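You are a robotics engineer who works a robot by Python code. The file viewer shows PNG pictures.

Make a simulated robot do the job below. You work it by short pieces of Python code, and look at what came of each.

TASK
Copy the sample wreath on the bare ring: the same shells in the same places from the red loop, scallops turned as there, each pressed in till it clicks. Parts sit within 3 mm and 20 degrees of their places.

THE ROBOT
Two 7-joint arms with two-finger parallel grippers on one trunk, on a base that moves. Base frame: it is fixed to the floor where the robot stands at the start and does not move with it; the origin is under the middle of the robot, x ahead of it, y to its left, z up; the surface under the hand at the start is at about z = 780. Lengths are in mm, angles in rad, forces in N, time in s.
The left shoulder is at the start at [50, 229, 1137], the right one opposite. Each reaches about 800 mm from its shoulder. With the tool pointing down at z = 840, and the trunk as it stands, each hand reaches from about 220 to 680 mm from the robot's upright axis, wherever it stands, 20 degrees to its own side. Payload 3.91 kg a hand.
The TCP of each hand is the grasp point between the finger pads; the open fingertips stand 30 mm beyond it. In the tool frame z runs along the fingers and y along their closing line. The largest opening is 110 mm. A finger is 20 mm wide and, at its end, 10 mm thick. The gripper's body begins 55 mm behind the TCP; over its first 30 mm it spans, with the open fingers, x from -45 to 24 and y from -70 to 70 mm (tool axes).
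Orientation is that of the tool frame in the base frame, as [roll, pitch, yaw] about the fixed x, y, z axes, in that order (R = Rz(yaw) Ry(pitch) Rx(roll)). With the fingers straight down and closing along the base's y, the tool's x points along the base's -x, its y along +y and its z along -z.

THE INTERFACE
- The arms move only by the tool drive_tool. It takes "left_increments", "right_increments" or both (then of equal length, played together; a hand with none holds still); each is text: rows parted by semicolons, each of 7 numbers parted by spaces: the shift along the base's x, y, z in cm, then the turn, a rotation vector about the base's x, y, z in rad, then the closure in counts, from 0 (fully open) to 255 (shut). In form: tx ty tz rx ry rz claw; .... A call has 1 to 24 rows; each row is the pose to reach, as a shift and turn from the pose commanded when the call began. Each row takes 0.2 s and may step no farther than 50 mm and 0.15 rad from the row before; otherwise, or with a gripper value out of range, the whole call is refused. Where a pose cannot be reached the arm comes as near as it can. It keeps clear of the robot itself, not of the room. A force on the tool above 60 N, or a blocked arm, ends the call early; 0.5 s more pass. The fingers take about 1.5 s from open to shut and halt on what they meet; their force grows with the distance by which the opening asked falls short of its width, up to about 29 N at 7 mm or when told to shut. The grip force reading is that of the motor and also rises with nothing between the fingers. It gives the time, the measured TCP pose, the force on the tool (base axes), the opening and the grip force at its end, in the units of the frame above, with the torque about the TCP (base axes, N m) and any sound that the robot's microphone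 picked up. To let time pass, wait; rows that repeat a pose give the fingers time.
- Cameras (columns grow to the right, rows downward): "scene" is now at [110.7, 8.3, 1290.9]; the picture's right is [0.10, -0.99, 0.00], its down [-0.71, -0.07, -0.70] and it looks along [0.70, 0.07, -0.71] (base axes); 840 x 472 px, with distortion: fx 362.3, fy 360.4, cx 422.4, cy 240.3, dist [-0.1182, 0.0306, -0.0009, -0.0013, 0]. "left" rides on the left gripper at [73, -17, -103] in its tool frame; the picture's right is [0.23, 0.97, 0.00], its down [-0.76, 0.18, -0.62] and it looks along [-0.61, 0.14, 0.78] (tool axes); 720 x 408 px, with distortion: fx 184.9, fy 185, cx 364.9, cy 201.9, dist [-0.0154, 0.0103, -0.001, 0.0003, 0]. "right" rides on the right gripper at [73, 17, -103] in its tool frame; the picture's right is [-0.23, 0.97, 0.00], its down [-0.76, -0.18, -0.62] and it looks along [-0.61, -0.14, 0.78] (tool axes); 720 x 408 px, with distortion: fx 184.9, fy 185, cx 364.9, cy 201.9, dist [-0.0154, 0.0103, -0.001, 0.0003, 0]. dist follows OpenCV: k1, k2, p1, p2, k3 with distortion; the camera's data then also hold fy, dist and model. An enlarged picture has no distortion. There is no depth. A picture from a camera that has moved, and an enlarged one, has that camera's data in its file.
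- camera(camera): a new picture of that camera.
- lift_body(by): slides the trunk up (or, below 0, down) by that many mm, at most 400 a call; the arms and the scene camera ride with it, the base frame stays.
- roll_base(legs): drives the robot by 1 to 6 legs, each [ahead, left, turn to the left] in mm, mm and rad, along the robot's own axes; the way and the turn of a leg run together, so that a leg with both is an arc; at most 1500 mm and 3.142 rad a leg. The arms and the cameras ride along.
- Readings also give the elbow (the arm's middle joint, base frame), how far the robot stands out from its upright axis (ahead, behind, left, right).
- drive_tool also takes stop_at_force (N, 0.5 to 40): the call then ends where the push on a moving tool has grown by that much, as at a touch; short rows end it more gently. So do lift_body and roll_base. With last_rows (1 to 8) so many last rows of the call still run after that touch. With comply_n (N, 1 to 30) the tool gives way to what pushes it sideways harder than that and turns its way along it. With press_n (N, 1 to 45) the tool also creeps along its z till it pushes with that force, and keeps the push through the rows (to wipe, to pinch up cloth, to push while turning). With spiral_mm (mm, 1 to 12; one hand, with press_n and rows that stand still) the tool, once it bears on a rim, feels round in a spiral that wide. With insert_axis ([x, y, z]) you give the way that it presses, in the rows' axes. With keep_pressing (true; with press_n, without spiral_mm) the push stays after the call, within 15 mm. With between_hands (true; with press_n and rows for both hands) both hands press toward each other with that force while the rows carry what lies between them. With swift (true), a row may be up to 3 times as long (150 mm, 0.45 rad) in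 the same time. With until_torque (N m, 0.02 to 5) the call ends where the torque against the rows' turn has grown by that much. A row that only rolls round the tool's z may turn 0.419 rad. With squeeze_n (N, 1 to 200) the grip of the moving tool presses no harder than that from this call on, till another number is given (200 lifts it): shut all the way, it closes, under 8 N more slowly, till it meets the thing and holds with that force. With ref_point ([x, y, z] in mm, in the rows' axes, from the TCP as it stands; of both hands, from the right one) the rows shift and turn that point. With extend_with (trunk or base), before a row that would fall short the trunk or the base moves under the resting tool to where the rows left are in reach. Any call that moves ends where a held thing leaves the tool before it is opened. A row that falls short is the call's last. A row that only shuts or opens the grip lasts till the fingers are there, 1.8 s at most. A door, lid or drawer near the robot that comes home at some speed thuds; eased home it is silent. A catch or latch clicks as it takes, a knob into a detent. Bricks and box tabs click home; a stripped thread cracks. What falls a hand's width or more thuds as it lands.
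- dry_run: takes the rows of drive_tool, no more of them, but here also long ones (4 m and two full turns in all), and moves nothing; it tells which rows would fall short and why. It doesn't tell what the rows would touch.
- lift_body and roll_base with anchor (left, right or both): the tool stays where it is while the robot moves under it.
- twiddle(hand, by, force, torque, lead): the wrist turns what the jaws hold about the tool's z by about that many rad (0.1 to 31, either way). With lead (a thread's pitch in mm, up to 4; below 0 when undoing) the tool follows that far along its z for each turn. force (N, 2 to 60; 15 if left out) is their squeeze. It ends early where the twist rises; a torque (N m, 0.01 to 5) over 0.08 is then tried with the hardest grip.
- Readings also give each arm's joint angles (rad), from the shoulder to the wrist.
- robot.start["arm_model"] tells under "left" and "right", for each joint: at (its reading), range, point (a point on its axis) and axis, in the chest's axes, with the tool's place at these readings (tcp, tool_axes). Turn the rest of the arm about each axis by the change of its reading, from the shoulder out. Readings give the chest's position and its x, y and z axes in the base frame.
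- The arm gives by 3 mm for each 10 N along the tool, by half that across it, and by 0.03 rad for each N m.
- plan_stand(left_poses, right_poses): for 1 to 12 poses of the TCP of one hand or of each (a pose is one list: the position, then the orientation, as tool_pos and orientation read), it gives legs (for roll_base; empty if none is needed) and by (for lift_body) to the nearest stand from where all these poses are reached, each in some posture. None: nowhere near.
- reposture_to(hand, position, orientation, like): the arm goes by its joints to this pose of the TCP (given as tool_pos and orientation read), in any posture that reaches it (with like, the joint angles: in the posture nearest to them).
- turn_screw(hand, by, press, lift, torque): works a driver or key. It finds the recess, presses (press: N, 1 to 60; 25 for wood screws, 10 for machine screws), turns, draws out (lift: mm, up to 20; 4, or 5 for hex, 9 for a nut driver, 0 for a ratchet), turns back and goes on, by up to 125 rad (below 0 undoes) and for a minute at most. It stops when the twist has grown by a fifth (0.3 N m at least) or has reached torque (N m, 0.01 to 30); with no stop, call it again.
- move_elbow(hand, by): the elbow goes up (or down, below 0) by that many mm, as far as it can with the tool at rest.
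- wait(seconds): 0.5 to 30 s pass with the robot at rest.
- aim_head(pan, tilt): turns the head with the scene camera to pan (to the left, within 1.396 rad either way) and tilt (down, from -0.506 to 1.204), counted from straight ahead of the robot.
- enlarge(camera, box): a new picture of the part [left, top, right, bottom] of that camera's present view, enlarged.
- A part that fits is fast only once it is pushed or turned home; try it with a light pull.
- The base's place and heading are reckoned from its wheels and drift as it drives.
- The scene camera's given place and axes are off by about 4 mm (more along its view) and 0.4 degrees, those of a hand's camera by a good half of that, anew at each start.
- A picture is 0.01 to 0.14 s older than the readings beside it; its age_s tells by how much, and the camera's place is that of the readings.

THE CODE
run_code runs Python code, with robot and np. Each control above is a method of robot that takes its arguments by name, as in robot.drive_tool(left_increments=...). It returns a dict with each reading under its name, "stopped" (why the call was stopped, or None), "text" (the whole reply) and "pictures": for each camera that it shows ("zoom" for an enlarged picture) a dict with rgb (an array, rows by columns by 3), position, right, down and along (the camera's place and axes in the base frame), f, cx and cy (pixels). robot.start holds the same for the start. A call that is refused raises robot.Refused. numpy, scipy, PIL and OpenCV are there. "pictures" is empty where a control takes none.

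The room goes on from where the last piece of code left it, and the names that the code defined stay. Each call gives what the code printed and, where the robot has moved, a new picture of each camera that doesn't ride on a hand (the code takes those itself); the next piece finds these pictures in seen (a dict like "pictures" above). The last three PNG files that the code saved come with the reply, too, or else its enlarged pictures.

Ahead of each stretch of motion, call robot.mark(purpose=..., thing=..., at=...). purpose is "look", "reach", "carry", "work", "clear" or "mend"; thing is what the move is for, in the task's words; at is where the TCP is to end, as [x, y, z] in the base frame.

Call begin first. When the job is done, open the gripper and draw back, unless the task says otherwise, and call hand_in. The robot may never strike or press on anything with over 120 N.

Request:
begin()

```text
The code runs in /workdir/runs/start0.
time_s: 0.0
left_tool_pos: [494.9, 171.2, 1034.7]
left_orientation: [-3.141, -0.001, 3.141]
left_wrist_force: [0.0, -0.2, -1.0]
left_moment: [-0.02, 0.03, -0.01]
left_grip_width: 109.9
left_finger_force: 0.0
left_joint angles: [1.641, 0.642, -1.395, 1.588, -1.51, 1.787, -2.185]
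left_elbow: [307.7, 400.4, 1159.2]
right_tool_pos: [437.5, -191.0, 1144.1]
right_orientation: [-3.141, 0.002, 3.14]
right_wrist_force: [0.4, 0.5, -0.3]
right_moment: [0.0, -0.01, 0.0]
right_grip_width: 110.2
right_finger_force: 0.0
right_joint angles: [1.805, 0.712, -1.251, 1.689, -1.316, 2.011, -2.075]
right_elbow: [290.4, -416.9, 1198.6]
trunk travel left (down, up): [-357.0, 146.0]
robot x, y, heading: [4.4, 2.3, -0.006]
stands out: [542.0, 295.0, 466.0, 487.0]
chest position: [-0.5, -0.3, 1137.5]
chest axes: [[1.0, 0.0, 0.0], [0.0, 1.0, 0.0], [0.0, 0.0, 1.0]]
head pan, tilt: [0.101, 0.794]
at 0 s; pictures: scene
```

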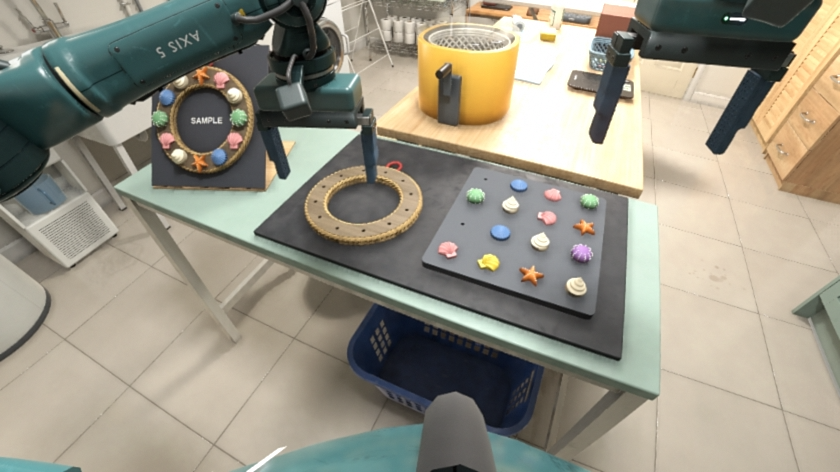

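```python
import cv2
from PIL import Image
print(robot.start.keys())
p=robot.start['pictures']['scene']
print({k:v for k,v in p.items() if k!='rgb'})
def save(p,name):
    Image.fromarray(p['rgb'] if isinstance(p,dict) else p).save(name)
def zoom(cam,box,name=None):
    r=robot.enlarge(camera=cam,box=box)
    z=r['pictures']['zoom']
    if name: save(z,name)
    return z
zs=zoom('scene',[130,40,290,200],'a.png')
zr=zoom('scene',[290,140,440,260],'b.png')
zt=zoom('scene',[415,160,625,320],'c.png')
print({k:v for k,v in zs.items() if k!='rgb'}, zs['rgb'].shape)
print(robot.start['arm_model'])
```

```text
dict_keys(['stopped', 'text', 'time_s', 'left_tool_pos', 'left_orientation', 'left_wrist_force', 'left_moment', 'left_grip_width', 'left_finger_force', 'left_joint angles', 'left_elbow', 'right_tool_pos', 'right_orientation', 'right_wrist_force', 'right_moment', 'right_grip_width', 'right_finger_force', 'right_joint angles', 'right_elbow', 'trunk travel left (down, up)', 'robot x, y, heading', 'stands out', 'chest position', 'chest axes', 'head pan, tilt', 'pictures', 'arm_model'])
{'position': array([ 110.7,    8.3, 1290.9]), 'right': array([ 0.1016, -0.9948,  0.    ]), 'down': array([-0.7095, -0.0724, -0.7009]), 'along': array([ 0.6973,  0.0712, -0.7132]), 'f': 362.3, 'cx': 422.4, 'cy': 240.3, 'fy': 360.4, 'dist': array([-0.1182,  0.0306, -0.0009, -0.0013,  0.    ]), 'model': 'radial', 'age_s': 0.019}
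{'position': array([ 110.7,    8.3, 1290.9]), 'right': array([ 0.1016, -0.9948,  0.    ]), 'down': array([-0.7095, -0.0724, -0.7009]), 'along': array([ 0.6973,  0.0712, -0.7132]), 'f': 953.3, 'cx': 1019.9, 'cy': 582.7, 'age_s': 0.019} (475, 840, 3)
{'left': {'at': [1.64078, 0.64263, -1.39539, 1.58755, -1.50971, 1.78669, -2.18498], 'range': [[-1.15192, 2.96706], [-0.40143, 2.56563], [-2.56563, 2.56563], [0.03491, 2.51327], [-2.86234, 2.86234], [-2.00713, 2.00713], [-3.00197, 3.00197]], 'point': [[50.0, 164.6, 0.0], [50.0, 229.0, 0.0], [124.3, 284.7, 5.2], [309.1, 399.0, 21.6], [379.3, 334.1, 43.4], [494.2, 171.3, 87.1], [494.2, 171.3, 32.1]], 'axis': [[0.0, -1.0, 0.0], [-0.0698, 0.0, 0.9976], [-0.7985, -0.5994, -0.0559], [0.1731, -0.1397, -0.9749], [-0.5631, 0.7981, -0.2144], [0.8171, 0.5765, -0.0001], [0.0001, 0.0001, 1.0]], 'slides': [False, False, False, False, False, False, False], 'tcp': [494.2, 171.3, -102.9], 'tool_axes': [[-1.0, -0.0003, 0.0001], [-0.0003, 1.0, -0.0001], [-0.0001, -0.0001, -1.0]]}, 'right': {'at': [1.80537, 0.71122, -1.25123, 1.68948, -1.3158, 2.00992, -2.07572], 'range': [[-1.15192, 2.96706], [-0.40143, 2.56563], [-2.56563, 2.56563], [0.03491, 2.51327], [-2.86234, 2.86234], [-2.00713, 2.00713], [-3.00197, 3.00197]], 'point': [[50.0, -164.6, 0.0], [50.0, -229.0, 0.0], [118.5, -289.7, 16.4], [289.0, -417.0, 63.6], [347.0, -352.3, 109.0], [436.5, -190.8, 195.8], [436.5, -190.8, 140.8]], 'axis': [[0.0, -1.0, 0.0], [0.2324, 0.0, -0.9726], [0.7368, -0.6528, 0.176], [-0.4201, -0.238, 0.8757], [0.4388, 0.7914, 0.4255], [-0.8746, 0.4848, 0.0002], [0.0, 0.0004, -1.0]], 'slides': [False, False, False, False, False, False, False], 'tcp': [436.5, -190.7, 5.8], 'tool_axes': [[-1.0, 0.0012, 0.0], [0.0012, 1.0, 0.0004], [0.0, 0.0004, -1.0]]}}
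at 0 s; pictures: a.png, b.png, c.png
```

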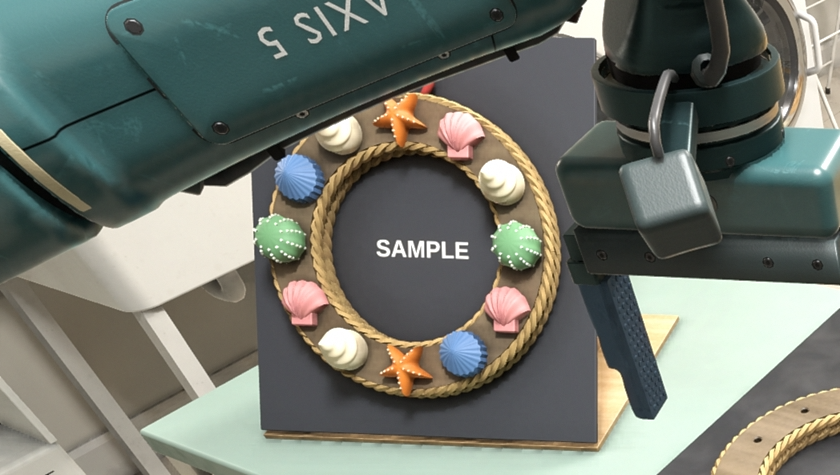

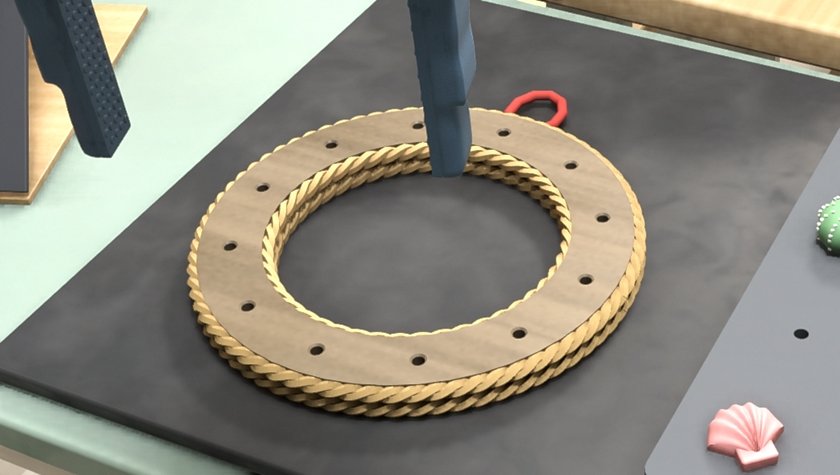

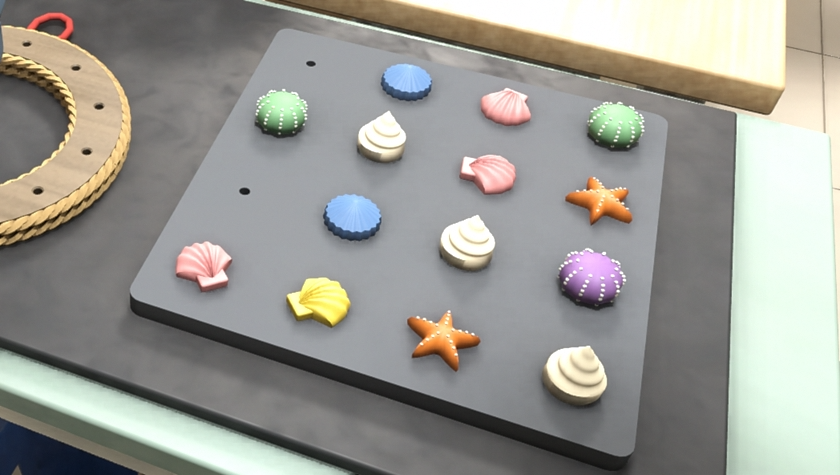

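```python
pl=robot.camera(camera='left')['pictures']['left']
pr=robot.camera(camera='right')['pictures']['right']
save(pl,'a.png');save(pr,'b.png')
zs=zoom('scene',[140,55,270,185],'c.png')
for p in (pl,pr): print({k:v for k,v in p.items() if k!='rgb'})
```

```text
{'position': array([ 420.8,  154.7, 1137.8]), 'right': array([-2.267e-01,  9.740e-01, -1.000e-04]), 'down': array([0.7608, 0.1771, 0.6243]), 'along': array([ 0.6081,  0.1414, -0.7811]), 'f': 184.9, 'cx': 364.9, 'cy': 201.9, 'fy': 185.0, 'dist': array([-0.0154,  0.0103, -0.001 ,  0.0003,  0.    ]), 'model': 'radial', 'age_s': 0.033}
{'position': array([ 364.2, -173.7, 1245. ]), 'right': array([0.2282, 0.9736, 0.0013]), 'down': array([ 0.7614, -0.1793,  0.623 ]), 'along': array([ 0.6067, -0.1413, -0.7822]), 'f': 184.9, 'cx': 364.9, 'cy': 201.9, 'fy': 185.0, 'dist': array([-0.0154,  0.0103, -0.001 ,  0.0003,  0.    ]), 'model': 'radial', 'age_s': 0.04}
at 0 s; pictures: a.png, b.png, c.png
```

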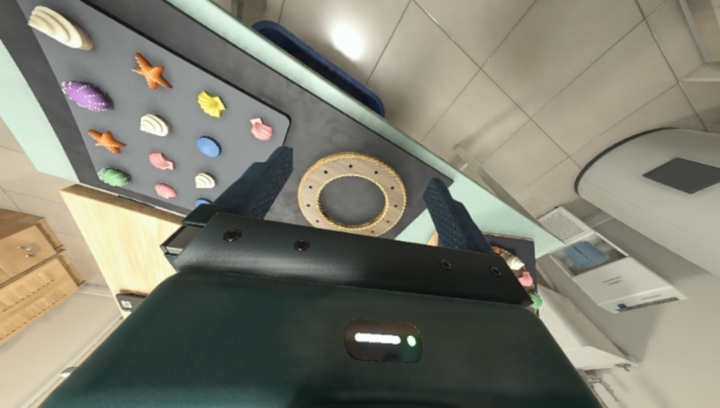

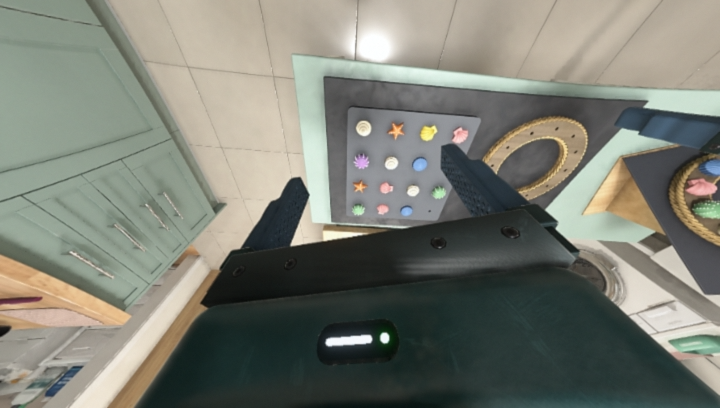

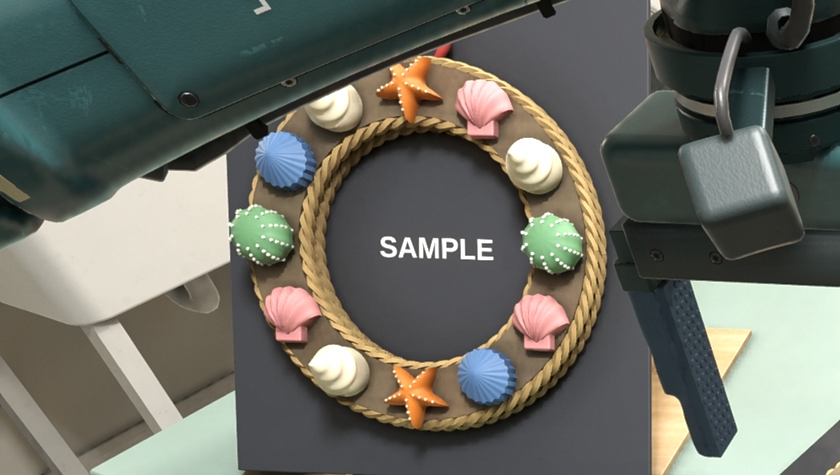

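```python
def ray(p,u,v):
    fy=p.get('fy',p['f'])
    if 'dist' in p:
        K=np.array([[p['f'],0,p['cx']],[0,fy,p['cy']],[0,0,1]])
        x,y=cv2.undistortPointsIter(np.array([[[u,v]]],float),K,np.array(p['dist'],float),None,None,(3,100,1e-10))[0,0]
    else:
        x,y=(u-p['cx'])/p['f'],(v-p['cy'])/fy
    d=x*np.array(p['right'])+y*np.array(p['down'])+np.array(p['along'])
    return np.array(p['position'],float),d/np.linalg.norm(d)
def onz(p,u,v,z):
    o,d=ray(p,u,v); return o+d*(z-o[2])/d[2]
def proj(p,X):
    X=np.atleast_2d(X)-np.array(p['position'])
    x=X@np.array(p['right']);y=X@np.array(p['down']);z=X@np.array(p['along'])
    x=x/z;y=y/z
    if 'dist' in p:
        k1,k2,p1,p2,k3=p['dist'];r2=x*x+y*y
        s=1+k1*r2+k2*r2**2+k3*r2**3
        x,y=x*s+2*p1*x*y+p2*(r2+2*x*x),y*s+p1*(r2+2*y*y)+2*p2*x*y
    return np.stack([x*p['f']+p['cx'],y*p.get('fy',p['f'])+p['cy']],1)
def tri(obs):
    A=np.zeros((3,3));b=np.zeros(3);rs=[]
    for p,u,v in obs:
        o,d=ray(p,u,v);M=np.eye(3)-np.outer(d,d);A+=M;b+=M@o;rs.append((o,M))
    X=np.linalg.solve(A,b)
    return X,[round(float(np.linalg.norm(M@(X-o))),2) for o,M in rs]
zlr=zoom('left',[290,145,415,245],'a.png')
zrt=zoom('right',[340,100,490,230],'b.png')
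zrr=zoom('right',[475,105,595,205],'c.png')
for p in (zlr,zrt,zrr): print({k:v for k,v in p.items() if k!='rgb'},p['rgb'].shape)
```

```text
{'position': array([ 420.8,  154.7, 1137.8]), 'right': array([-2.267e-01,  9.740e-01, -1.000e-04]), 'down': array([0.7608, 0.1771, 0.6243]), 'along': array([ 0.6081,  0.1414, -0.7811]), 'f': 759.0, 'cx': 411.1, 'cy': 233.8, 'age_s': 0.033} (411, 720, 3)
{'position': array([ 364.2, -173.7, 1245. ]), 'right': array([0.2282, 0.9736, 0.0013]), 'down': array([ 0.7614, -0.1793,  0.623 ]), 'along': array([ 0.6067, -0.1413, -0.7822]), 'f': 583.1, 'cx': 201.0, 'cy': 322.1, 'age_s': 0.04} (411, 720, 3)
{'position': array([ 364.2, -173.7, 1245. ]), 'right': array([0.2282, 0.9736, 0.0013]), 'down': array([ 0.7614, -0.1793,  0.623 ]), 'along': array([ 0.6067, -0.1413, -0.7822]), 'f': 756.5, 'cx': -336.2, 'cy': 397.3, 'age_s': 0.04} (411, 720, 3)
at 0 s; pictures: a.png, b.png, c.png
```

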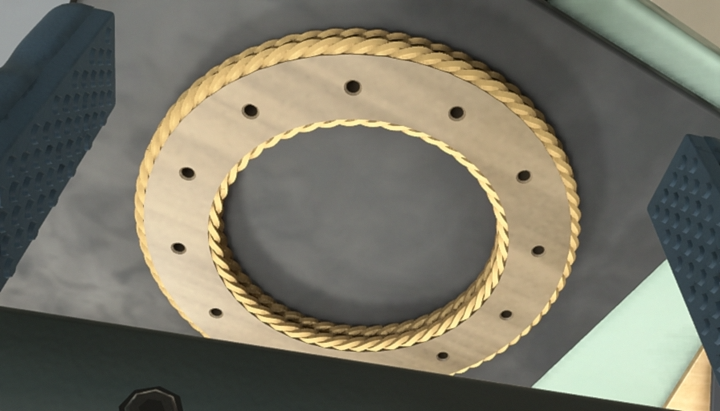

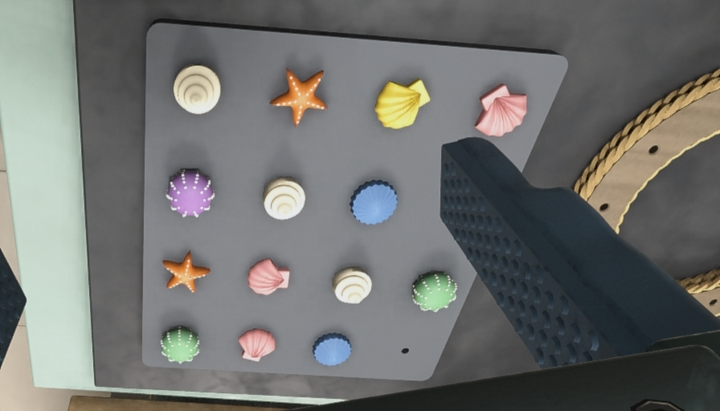

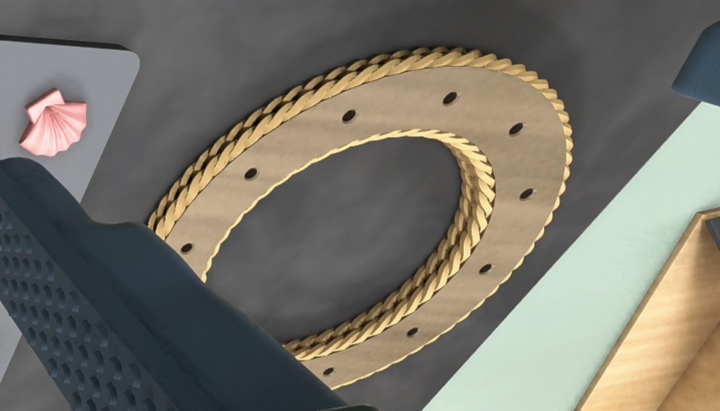

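```python
def dark(p,u,v,r=10,frac=0.5):
    g=p['rgb'].astype(float).mean(2)
    u=int(round(u));v=int(round(v))
    w=g[v-r:v+r+1,u-r:u+r+1]
    bg=np.median(np.r_[w[0],w[-1],w[:,0],w[:,-1]])
    m=(w<bg-(bg-w.min())*frac).astype(np.uint8)
    n,lab,st,c=cv2.connectedComponentsWithStats(m)
    i=1+np.argmax(st[1:,4])
    pts=np.argwhere(lab==i)[:,::-1].astype(np.int32)
    h=cv2.convexHull(pts);M=cv2.moments(h)
    return (M['m10']/M['m00']+u-r,M['m01']/M['m00']+v-r)
# hole index: 0 at loop, clockwise seen from above
S={0:(503,132),1:(571,165),2:(602,217),3:(585,279),4:(519,333),5:(418,360),6:(317,350),7:(248,306),8:(230,245),9:(263,187),10:(331,145)}
L={2:(216,312),3:(178,247),4:(187,173),5:(250,111),6:(353,87),7:(457,112),8:(524,175),9:(538,250),10:(506,314),11:(443,355)}
R={3:(187,247),4:(251,174),5:(349,116),6:(450,98),7:(516,129),8:(527,193),9:(486,268),10:(413,332),11:(329,371)}
S={k:dark(zr,*v,frac=.3) for k,v in S.items()};L={k:dark(zlr,*v,r=12,frac=.3) for k,v in L.items()};R={k:dark(zrr,*v,frac=.3) for k,v in R.items()}
for k in range(12):
    print(k,[np.round(onz(p,*D[k],805)[:2],1) if k in D else None for p,D in ((zr,S),(zlr,L),(zrr,R))])
```

```text
0 [array([798.6, 164.5]), None, None]
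1 [array([770.4, 119.9]), None, None]
2 [array([723.2,  95.4]), array([767.2, 112.3]), None]
3 [array([669.8,  97.8]), array([720.1,  87.9]), array([663., 102.])]
4 [array([625. , 126.1]), array([666.8,  90.4]), array([618.9, 130.2])]
5 [array([600.2, 173.1]), array([622. , 119.1]), array([594.5, 176.6])]
6 [array([602.3, 225.9]), array([597.5, 166.2]), array([596.6, 229.1])]
7 [array([631. , 270.6]), array([599.7, 219.2]), array([625. , 273.7])]
8 [array([677.9, 295. ]), array([628.2, 263.7]), array([671.2, 297.9])]
9 [array([731.1, 292.7]), array([675.3, 288. ]), array([723.9, 295.6])]
10 [array([776. , 264.4]), array([728.3, 285.5]), array([768.4, 267.4])]
11 [None, array([773.3, 257. ]), array([792.3, 220.8])]
at 0 s; pictures: none, as the robot has not moved
```

```python
L={k-1:v for k,v in L.items()}
for k in range(12):
    obs=[(p,*D[k]) for p,D in ((zr,S),(zlr,L),(zrr,R)) if k in D]
    if len(obs)>1:
        X,e=tri(obs);print(k,np.round(X,1),e)
sc=robot.start['pictures']['scene']
print('loop',onz(zr,537,108,790))
# tray
TS={'g1':(282,112),'h0':(311,63),'b1':(407,81),'p1':(506,106),'g2':(616,125),'c1':(382,142),'p2':(489,174),'s1':(600,201),'b2':(353,217),'c2':(467,246),'u':(591,277),'p3':(204,265),'y':(320,301),'s2':(443,338),'c3':(575,378)}
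TR={'g1':(434,291),'h0':(405,351),'b1':(332,349),'p1':(257,345),'g2':(180,345),'c1':(352,285),'p2':(268,277),'s1':(187,272),'b2':(374,201),'c2':(284,198),'u':(191,192),'p3':(501,111),'y':(402,104),'s2':(299,96),'c3':(197,88)}
for k in TS:
    X,e=tri([(zt,*TS[k]),(zrt,*TR[k])]);print(k,np.round(X,1),e)
for n,uv in dict(tl=(116,187),tr=(659,398),trb=(657,205),matl=(255,233),matr=(620,358),matrb=(628,198)).items(): print(n,np.round(onz(sc,*uv,780)))
for n,uv in dict(basket1=(348,355),basket2=(520,432),leg=(236,341)).items(): print(n,np.round(onz(sc,*uv,250)),np.round(onz(sc,*uv,0)))
print('sample', onz(sc,152,187,785),onz(sc,266,190,785))
```

```text
1 [746.7 115.3 823.5] [0.98, 0.98]
2 [704.1  92.  821.4] [1.13, 1.13]
3 [654.7  94.1 818.8] [1.36, 1.71, 0.98]
4 [612.3 121.7 818.1] [1.56, 1.95, 0.83]
5 [589.  167.3 817.3] [1.92, 2.31, 0.82]
6 [591.3 218.6 817. ] [2.15, 2.61, 0.9]
7 [618.7 261.6 817.4] [2.39, 2.71, 0.83]
8 [663.3 284.8 818.1] [2.56, 2.8, 1.02]
9 [713.8 282.  818.9] [2.56, 2.5, 1.02]
10 [756.3 254.2 819.6] [2.44, 2.16, 1.09]
loop [848.38912645 153.11285803 790.        ]
g1 [701.9 -41.3 826.8] [0.4, 0.4]
h0 [777.  -64.9 817.6] [0.5, 0.5]
b1 [ 750.6 -135.   825.5] [0.32, 0.32]
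p1 [ 729.1 -204.3  824.8] [0.35, 0.35]
g2 [ 705.2 -274.2  832.7] [1.05, 1.05]
c1 [ 680.3 -111.4  823.6] [0.54, 0.54]
p2 [ 656.  -182.3  821.8] [0.9, 0.9]
s1 [ 631.9 -249.5  825.8] [1.35, 1.35]
b2 [604.2 -87.9 820.9] [0.28, 0.28]
c2 [ 583.8 -158.1  822.6] [1.01, 1.01]
u [ 559.3 -228.1  827.9] [1.27, 1.27]
p3 [555.2   7.1 816.2] [0.08, 0.08]
y [532.2 -64.4 817.4] [1.02, 1.02]
s2 [ 509.6 -136.   818. ] [0.79, 0.79]
c3 [ 486.5 -206.3  820. ] [1.63, 1.63]
tl [720. 851. 780.]
tr [ 323. -317.  780.]
trb [ 780. -470.  780.]
matl [596. 405. 780.]
matr [ 385. -273.  780.]
matrb [ 798. -406.  780.]
basket1 [605. 291. 250.] [723. 359.   0.]
basket2 [ 423. -227.  250.] [ 498. -284.   -0.]
leg [606. 669. 250.] [725. 828.   0.]
sample [721.31881441 740.77454307 785.        ] [732.40156661 437.77911375 785.        ]
at 0 s; pictures: none, as the robot has not moved
```

```python
from scipy.spatial.transform import Rotation as Rot
th=-0.328; nn=np.array([np.cos(th),np.sin(th)]); tt=np.array([-np.sin(th),np.cos(th)])
def nt(X): return np.round([X[:2]@nn,X[:2]@tt])
def pose(x,y,z,dy): return [x,y,z,np.pi,0,((np.pi+dy+np.pi)%(2*np.pi))-np.pi]
P=[pose(705,-274,840,th),pose(705,-274,900,th),pose(486,-206,840,th),pose(750,-135,840,th),pose(555,7,840,th+1.5),pose(772,160,845,th+1.57),pose(714,282,845,th),pose(756,254,845,th+2.6),pose(591,218,845,th+1.57),pose(756,254,900,th-0.5)]
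print(robot.plan_stand(left_poses=P)['text'])
for z in (0,150,300,450,780):
    print(z,[np.round(onz(pr,u,1,z)[:2]) for u in (250,330,400,470,540)])
for z in (0,200,400,700): print('leg',z,nt(onz(sc,560,455,z)),nt(onz(sc,625,400,z)))
print('pot',nt(onz(sc,470,124,760)),nt(onz(sc,448,125,780)))
for z in (200,250,300,350): print('basket',z,nt(onz(sc,350,362,z)),nt(onz(sc,505,433,z)),nt(onz(pl,270,22,z)),nt(onz(pl,378,95,z)))
for z in (1150,1200): print('chest',onz(sc,400,426,z))
```

```text
legs: [[75.0, 0.0, 0.0], [0.0, 0.0, -1.047]]
by: -100.0
0 [array([  58., -645.]), array([ 139., -285.]), array([213.,  30.]), array([289., 343.]), array([369., 652.])]
150 [array([  95., -588.]), array([ 166., -272.]), array([231.,   5.]), array([298., 281.]), array([368., 552.])]
300 [array([ 132., -531.]), array([ 193., -258.]), array([250., -19.]), array([307., 219.]), array([368., 453.])]
450 [array([ 169., -475.]), array([ 221., -245.]), array([268., -44.]), array([316., 156.]), array([367., 353.])]
780 [array([ 250., -350.]), array([ 280., -215.]), array([308., -98.]), array([336.,  19.]), array([366., 135.])]
leg 0 [ 542. -251.] [ 818. -439.]
leg 200 [ 474. -205.] [ 707. -364.]
leg 400 [ 406. -160.] [ 596. -289.]
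leg 700 [304. -91.] [ 430. -177.]
pot [1095.  338.] [1024.  383.]
basket 200 [479. 472.] [472. -46.] [454. -62.] [438. 406.]
basket 250 [461. 452.] [455. -42.] [449. -43.] [433. 399.]
basket 300 [444. 433.] [438. -37.] [443. -25.] [428. 393.]
basket 350 [427. 413.] [421. -33.] [437.  -7.] [423. 386.]
chest [ 151.27290308   20.72318863 1150.        ]
chest [ 136.87513761   16.31467598 1200.        ]
at 0 s; pictures: scene
```

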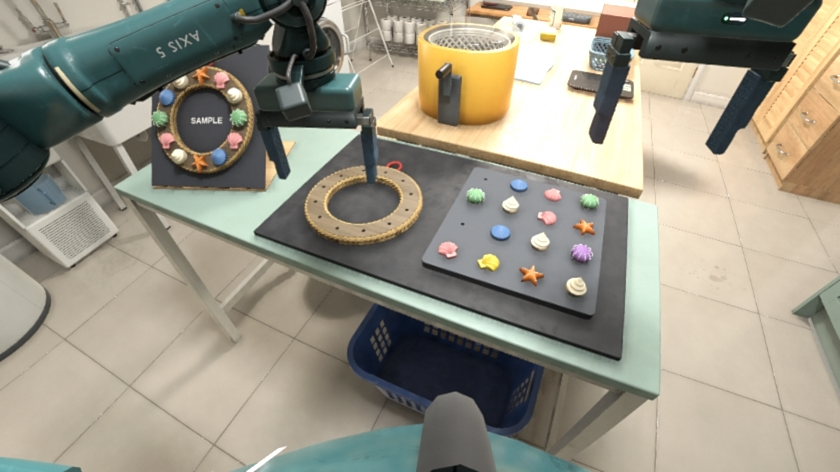

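```python
for RP in ([pose(600,-300,1000,th)],[pose(680,-300,1000,th)],[pose(705,-274,840,th)],[pose(750,-135,840,th)],[pose(650,90,840,th)]):
    print(RP[0][:3],robot.plan_stand(left_poses=P,right_poses=RP)['text'].replace('\n',' '))
AM=robot.start['arm_model']['left']
def fk(q,AM=AM):
    Rm=np.eye(3);t=np.zeros(3);pts=[];axs=[]
    for i in range(7):
        a=np.array(AM['axis'][i]);a=a/np.linalg.norm(a);pt=np.array(AM['point'][i])
        pts.append(Rm@pt+t);axs.append(Rm@a)
        Ri=Rot.from_rotvec(a*(q[i]-AM['at'][i])).as_matrix()
        t=Rm@(pt-Ri@pt)+t;Rm=Rm@Ri
    return Rm@np.array(AM['tcp'])+t,Rm@np.array(AM['tool_axes']).T,np.array(pts),np.array(axs)
save(zoom('right',[250,0,550,110]),'a.png')
save(zoom('left',[200,0,500,130]),'b.png')
save(zoom('scene',[330,290,680,472]),'c.png')
```

```text
[600, -300, 1000] legs: None by: None
[680, -300, 1000] legs: None by: None
[705, -274, 840] legs: None by: None
[750, -135, 840] legs: None by: None
[650, 90, 840] legs: None by: None
at 0 s; pictures: scene, a.png, b.png, c.png
```

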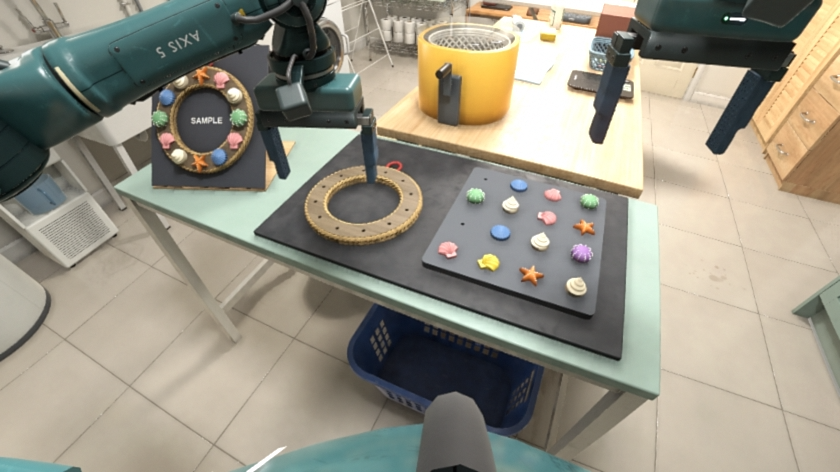

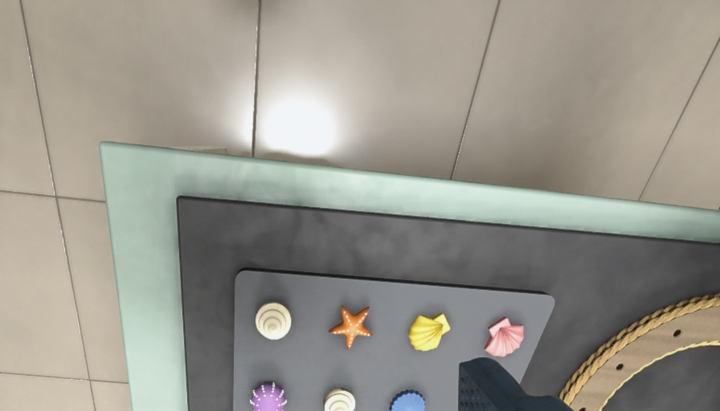

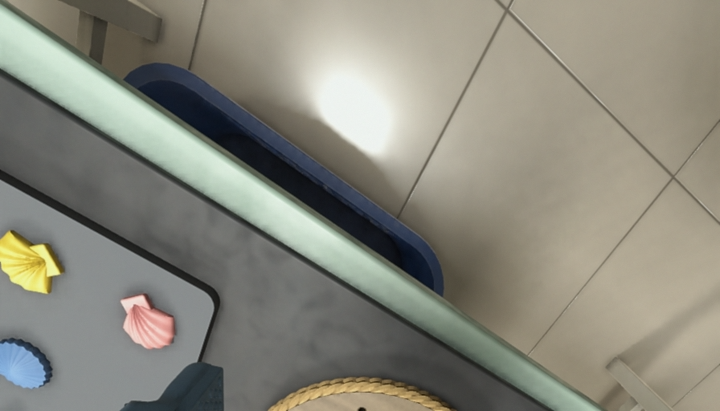

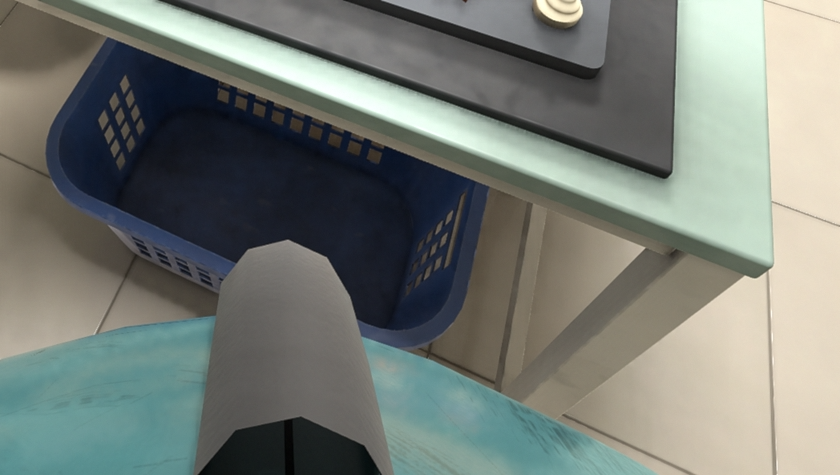

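```python
def stand(r):
    if r['legs'] is None: return None
    x,y,h=4.4,2.3,-0.006
    for a,l,t in r['legs']:
        x+=a*np.cos(h)-l*np.sin(h);y+=a*np.sin(h)+l*np.cos(h);h+=t
    return r['legs'],r['by'],nt(np.array([x,y])),round(h-th,2)
def pnt(n,t,z=840,dy=0):
    X=n*nn+t*tt;return pose(float(X[0]),float(X[1]),z,th+dy)
import time
t0=time.time()
print('R all',stand(robot.plan_stand(right_poses=[pnt(756,-32),pnt(525,-37),pnt(634,484),pnt(670,447),pnt(490,400)])))
print('L all',stand(robot.plan_stand(left_poses=[pnt(756,-32),pnt(525,-37),pnt(634,484),pnt(670,447),pnt(490,400)])))
for n in (700,740,770,800):
    print(n,stand(robot.plan_stand(left_poses=[pnt(n,229)],right_poses=[pnt(n,-229)])),time.time()-t0)
```

```text
R all ([[150.0, 150.0, 0.0], [0.0, 0.0, 1.047]], 0.0, array([ 98., 193.]), 1.37)
L all ([[75.0, 0.0, 0.0], [0.0, 0.0, -1.047]], -100.0, array([75., 27.]), -0.72)
700 ([[75.0, -75.0, 0.0], [0.0, 0.0, -0.262]], -100.0, array([ 98., -44.]), 0.06) 1.0849297046661377
740 None 1.6693849563598633
770 ([[375.0, -675.0, 0.0]], -100.0, array([ 573., -518.]), 0.32) 2.1208698749542236
800 ([[375.0, -675.0, 0.0]], -100.0, array([ 573., -518.]), 0.32) 2.5571014881134033
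at 0 s; pictures: scene
```

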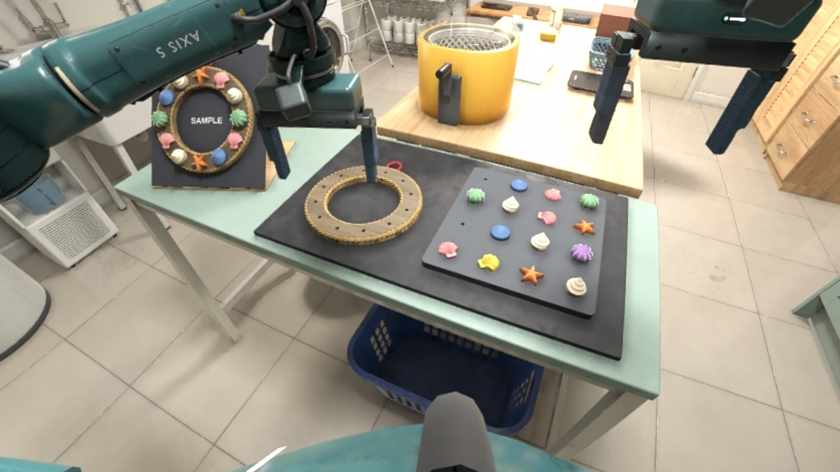

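```python
zs0=zs
uv=np.array([(411,88),(484,108),(535,165),(552,243),(541,321),(487,376),(415,395),(341,370),(291,313),(262,235),(285,160),(336,105)],float)
obj=np.array([(98*np.sin(np.radians(30*k)),98*np.cos(np.radians(30*k)),0) for k in range(12)])
K=np.array([[zs0['f'],0,zs0['cx']],[0,zs0['f'],zs0['cy']],[0,0,1]])
n_,rv,tv,er=cv2.solvePnPGeneric(obj,uv,K,None,flags=cv2.SOLVEPNP_IPPE)
C=np.array([zs0['right'],zs0['down'],zs0['along']]).T
for r_,t_,e_ in zip(rv,tv,er):
    print(np.round(C@cv2.Rodrigues(r_)[0],2),np.round(C@t_.ravel()+zs0['position']),e_)
Rs=C@cv2.Rodrigues(rv[0])[0];Cs=C@tv[0].ravel()+zs0['position']
def rect(p,c,ex,ey,half,s):
    # picture of plane through c, ex to the right, ey up; s px/mm
    n=int(2*half*s);a=(np.arange(n)-n/2)/s
    A,B=np.meshgrid(a,-a)
    X=np.array(c)+A[...,None]*np.array(ex)+B[...,None]*np.array(ey)
    m=proj(p,X.reshape(-1,3)).reshape(n,n,2).astype(np.float32)
    return cv2.remap(p['rgb'],m[...,0],m[...,1],cv2.INTER_CUBIC)
save(rect(zs0,Cs,Rs[:,0],Rs[:,1],150,3),'a.png')
z1=zoom('scene',[425,232,555,292],'b.png')
z2=zoom('scene',[485,175,610,270],'c.png')
print(np.round(onz(pr,140,55,0)),np.round(onz(pr,222,205,0)))
```

```text
[[ 0.04  0.65 -0.76]
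 [-1.    0.03 -0.03]
 [ 0.    0.76  0.65]] [788. 576. 936.] [2.11506679]
[[ 0.85  0.37 -0.38]
 [-0.32 -0.2  -0.92]
 [-0.42  0.91 -0.05]] [787. 571. 934.] [6.65357947]
[  107. -1321.     0.] [ 1078. -1627.     0.]
at 0 s; pictures: a.png, b.png, c.png
```

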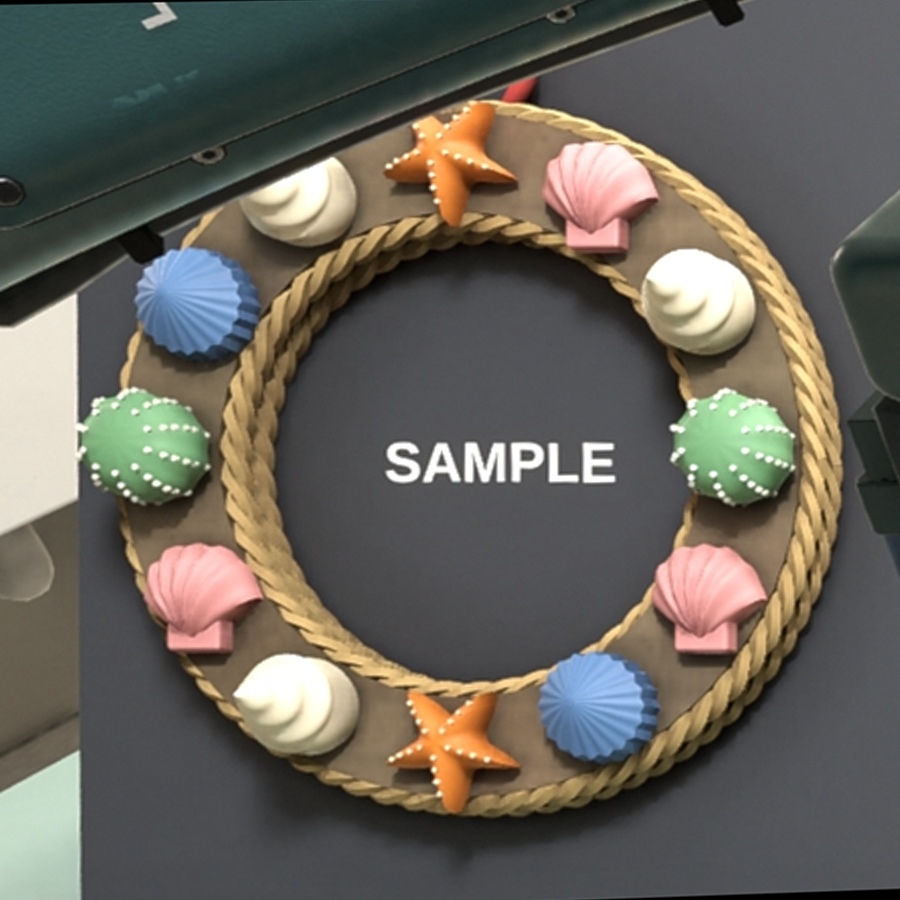

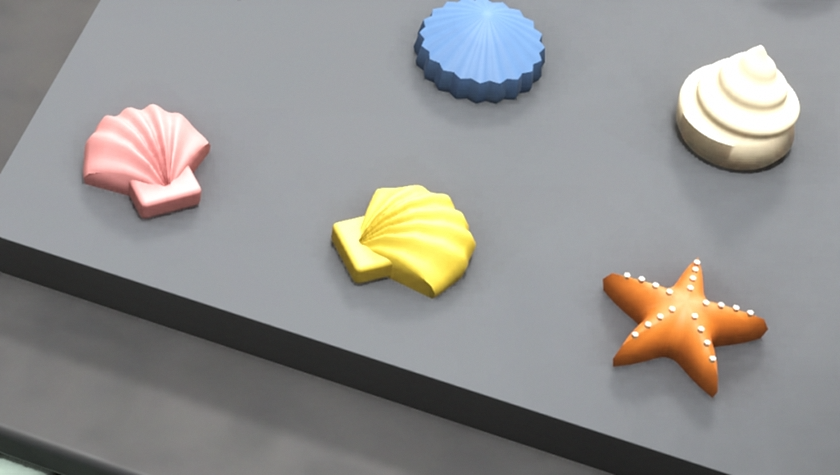

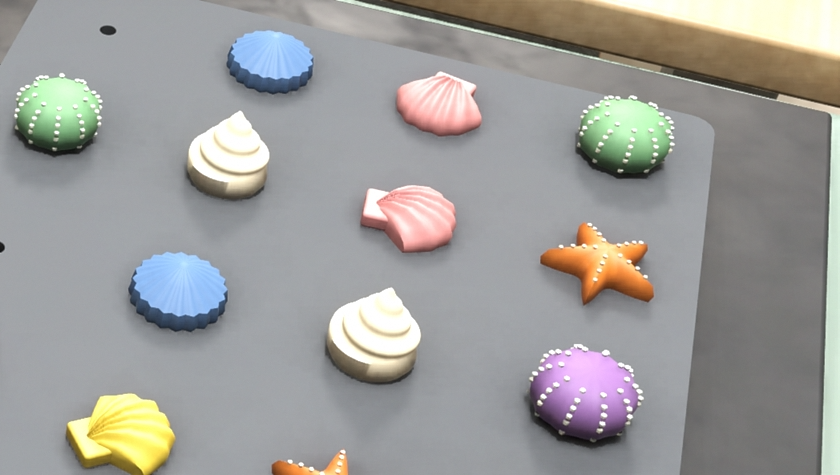

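```python
from scipy.optimize import least_squares
lo,hi=np.array(AM['range']).T
def Rtool(psi): return Rot.from_euler('z',psi).as_matrix()@np.diag([-1.,1,-1])
def ik(p,Rm,q0):
    def f(q):
        a,b,_,_=fk(q);return np.r_[(a-p),300*Rot.from_matrix(b@Rm.T).as_rotvec(),0.5*(q-q0)[:6]]
    s=least_squares(f,np.clip(q0,lo+.06,hi-.06),bounds=(lo+.05,hi-.05));return s.x,np.linalg.norm(s.fun[:6])
bn,bt,bh=82,-10,-0.55
q0=np.array(AM['at']);q0[6]=0
for name,(n,t,ps) in dict(g2=(756,-32,90),p1=(756,41,0),p1b=(756,41,270),c3=(527,-38,45),p3=(523,186,110),s2=(526,36,90),h0=(676,397,90),h6=(480,397,90),h9=(578,495,90),h8=(529,482,30),h10=(627,482,150),h2=(627,312,30),h4=(529,312,180)).items():
    for z in (845,910):
        d=Rot.from_euler('z',-bh).apply([n-bn,t-bt,z-1137.5])
        q,e=ik(d,Rtool(np.radians(ps)-bh),q0)
        el=Rot.from_euler('z',bh).apply(fk(q)[2][3])+[bn,bt,1137]
        print(name,z,np.round(q,2),round(e,1),np.round(el))
```

```text
g2 845 [ 1.35  0.68 -1.51  0.99 -1.68  1.42 -0.7 ] 0.0 [ 549.  181. 1083.]
g2 910 [ 1.46  0.71 -1.48  1.05 -1.65  1.54 -0.68] 0.0 [ 552.  189. 1110.]
p1 845 [ 1.33  0.88 -1.5   1.14 -1.66  1.4  -2.32] 0.0 [ 539.  243. 1087.]
p1 910 [ 1.44  0.91 -1.48  1.2  -1.64  1.53 -2.31] 0.0 [ 540.  250. 1112.]
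p1b 845 [ 1.33  0.88 -1.5   1.14 -1.66  1.4   2.39] 0.0 [ 539.  243. 1087.]
p1b 910 [ 1.44  0.91 -1.48  1.2  -1.64  1.53  2.41] 0.0 [ 540.  250. 1112.]
c3 845 [ 1.3   0.93 -1.59  2.02 -1.82  1.43 -0.7 ] 0.0 [ 533.  259. 1083.]
c3 910 [ 1.41  0.95 -1.51  2.07 -1.69  1.55 -0.69] 0.0 [ 536.  262. 1107.]
p3 845 [ 1.34  1.7  -1.76  2.25 -1.82  1.23 -0.08] 0.0 [ 389.  434. 1138.]
p3 910 [ 1.47  1.76 -1.63  2.31 -1.66  1.44 -0.12] 0.0 [ 371.  443. 1140.]
s2 845 [ 1.29  1.18 -1.62  2.16 -1.83  1.37 -0.02] 0.0 [ 502.  329. 1098.]
s2 910 [ 1.41  1.21 -1.53  2.21 -1.68  1.52 -0.02] 0.0 [ 500.  335. 1118.]
h0 845 [ 1.38  1.68 -1.75  1.34 -1.46  1.22 -1.38] 0.0 [ 395.  431. 1136.]
h0 910 [ 1.5   1.73 -1.63  1.39 -1.53  1.44 -1.37] 0.0 [ 381.  438. 1138.]
h6 845 [ 1.47  2.29 -1.9   2.05 -1.7   1.19 -1.24] 0.0 [ 211.  468. 1149.]
h6 910 [ 1.58  2.36 -1.7   2.11 -1.64  1.47 -1.28] 0.0 [ 189.  465. 1132.]
h9 845 [ 1.53  2.01 -1.89  1.44 -1.5   1.22 -1.61] 0.0 [ 296.  465. 1136.]
h9 910 [ 1.59  2.07 -1.69  1.49 -1.57  1.46 -1.6 ] 0.0 [ 280.  468. 1133.]
h8 845 [ 1.54  2.18 -1.89  1.65 -1.58  1.23 -2.59] 0.0 [ 246.  470. 1136.]
h8 910 [ 1.6   2.23 -1.7   1.7  -1.6   1.47 -2.59] 0.0 [ 230.  469. 1129.]
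h10 845 [ 1.47  1.85 -1.86  1.29 -1.43  1.21 -0.56] 0.0 [ 346.  453. 1138.]
h10 910 [ 1.55  1.91 -1.68  1.35 -1.54  1.45 -0.54] 0.0 [ 330.  458. 1136.]
h2 845 [ 1.4   1.75 -1.75  1.74 -1.6   1.22 -2.07] 0.0 [ 376.  440. 1139.]
h2 910 [ 1.5   1.8  -1.64  1.79 -1.58  1.44 -2.08] 0.0 [ 361.  447. 1139.]
h4 845 [ 1.42  2.01 -1.84  2.1  -1.72  1.19  0.65] 0.0 [ 297.  465. 1149.]
h4 910 [ 1.54  2.09 -1.68  2.15 -1.64  1.44  0.62] 0.0 [ 275.  468. 1140.]
at 0 s; pictures: none, as the robot has not moved
```

```python
robot.mark(purpose="reach",thing="shells on the tray",at=[520,-305,1035])
r=robot.roll_base(legs=[[82,-5,-0.872]])
print(r['text'])
r=robot.aim_head(pan=1.08,tilt=0.76)
print(r['text'])
```

```text
time_s: 2.8
left_tool_pos: [525.2, -291.4, 1035.7]
left_orientation: [3.141, 0.001, 2.299]
left_wrist_force: [-0.1, -0.7, -0.4]
left_moment: [-0.02, 0.0, 0.04]
left_grip_width: 109.9
left_finger_force: 0.0
left_joint angles: [1.641, 0.642, -1.396, 1.588, -1.51, 1.787, -2.185]
left_elbow: [573.5, -2.5, 1158.8]
right_tool_pos: [217.2, -489.0, 1142.6]
right_orientation: [-3.141, 0.002, 2.301]
right_wrist_force: [0.2, 0.1, 0.1]
right_moment: [0.0, 0.02, -0.01]
right_grip_width: 110.2
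right_finger_force: 0.1
right_joint angles: [1.805, 0.712, -1.251, 1.689, -1.316, 2.011, -2.075]
right_elbow: [-47.0, -528.1, 1201.5]
trunk travel left (down, up): [-357.0, 146.0]
robot x, y, heading: [68.6, -35.7, -0.842]
stands out: [542.0, 295.0, 466.0, 487.0]
chest position: [69.2, -37.2, 1137.5]
chest axes: [[0.6668, -0.7452, -0.0001], [0.7452, 0.6668, -0.0001], [0.0001, 0.0, 1.0]]
head pan, tilt: [0.101, 0.794]
time_s: 4.4
left_tool_pos: [525.1, -291.7, 1035.7]
left_orientation: [3.141, 0.001, 2.299]
left_wrist_force: [0.4, 0.1, -0.8]
left_moment: [0.0, 0.03, 0.04]
left_grip_width: 109.9
left_finger_force: 0.1
left_joint angles: [1.641, 0.642, -1.395, 1.588, -1.51, 1.787, -2.185]
left_elbow: [573.5, -2.5, 1158.8]
right_tool_pos: [217.0, -489.1, 1142.6]
right_orientation: [-3.141, 0.002, 2.299]
right_wrist_force: [-0.4, 0.1, 0.2]
right_moment: [0.0, 0.0, 0.0]
right_grip_width: 110.2
right_finger_force: 0.0
right_joint angles: [1.805, 0.71, -1.251, 1.689, -1.316, 2.011, -2.075]
right_elbow: [-47.0, -528.1, 1201.5]
trunk travel left (down, up): [-357.0, 146.0]
robot x, y, heading: [68.6, -35.8, -0.842]
stands out: [542.0, 295.0, 466.0, 487.0]
chest position: [69.1, -37.3, 1137.5]
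chest axes: [[0.6665, -0.7455, 0.0], [0.7455, 0.6665, 0.0], [0.0, 0.0, 1.0]]
head pan, tilt: [1.079, 0.759]
at 4 s; pictures: scene
```

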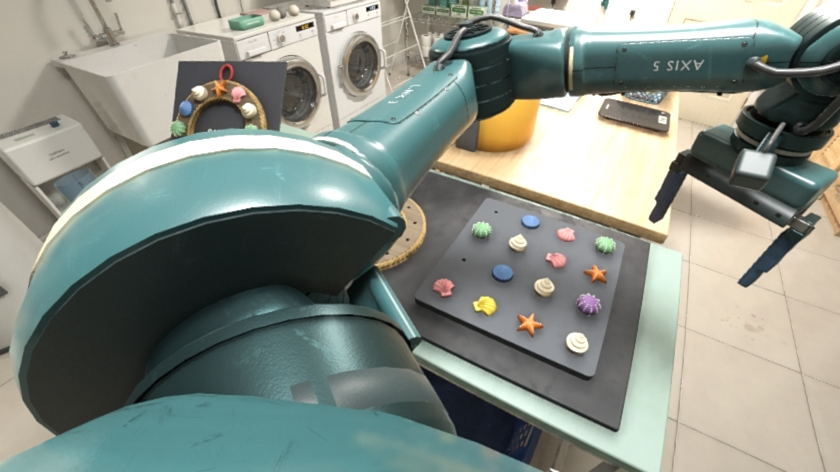

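```python
sc2=seen['scene']
zs2=zoom('scene',[165,55,285,140],'a.png')
zt2=zoom('scene',[415,195,630,375],'b.png')
pl2=robot.camera(camera='left')['pictures']['left'];save(pl2,'c.png')
print({k:v for k,v in sc2.items() if k!='rgb'})
```

```text
{'position': array([ 169.3,  -39.2, 1293.8]), 'right': array([ 0.2359, -0.9718,  0.    ]), 'down': array([-0.6689, -0.1624, -0.7254]), 'along': array([ 0.705 ,  0.1711, -0.6883]), 'f': 362.3, 'cx': 422.4, 'cy': 240.3, 'fy': 360.4, 'dist': array([-0.1182,  0.0306, -0.0009, -0.0013,  0.    ]), 'model': 'radial', 'age_s': 0.042}
at 4 s; pictures: a.png, b.png, c.png
```

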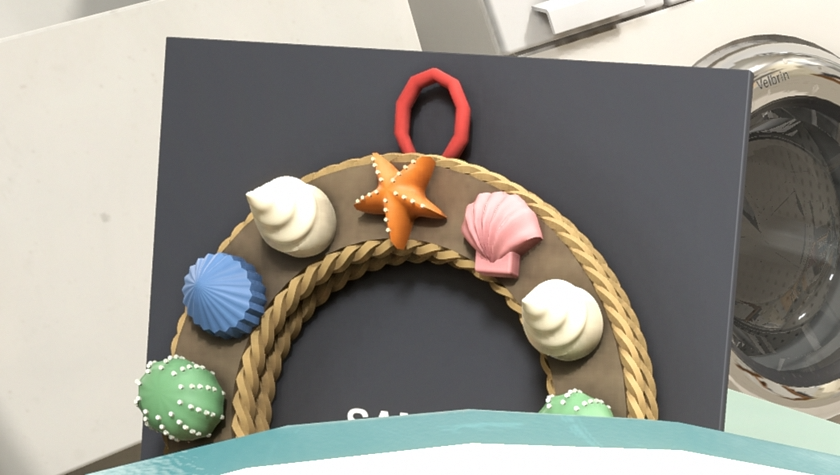

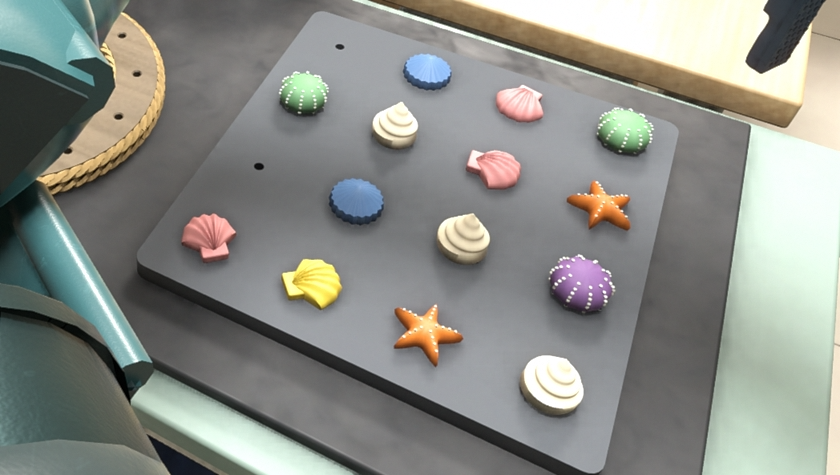

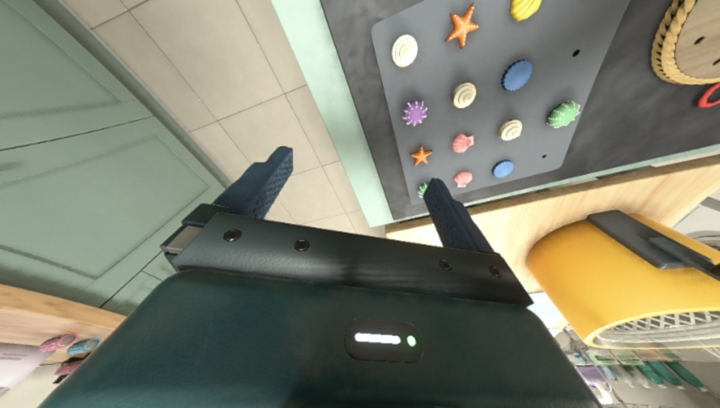

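```python
zl2a=zoom('left',[490,35,610,180],'a.png')
zl2b=zoom('left',[640,0,720,115],'b.png')
zs2b=zoom('scene',[370,195,510,275],'c.png')
```

```text
at 4 s; pictures: a.png, b.png, c.png
```

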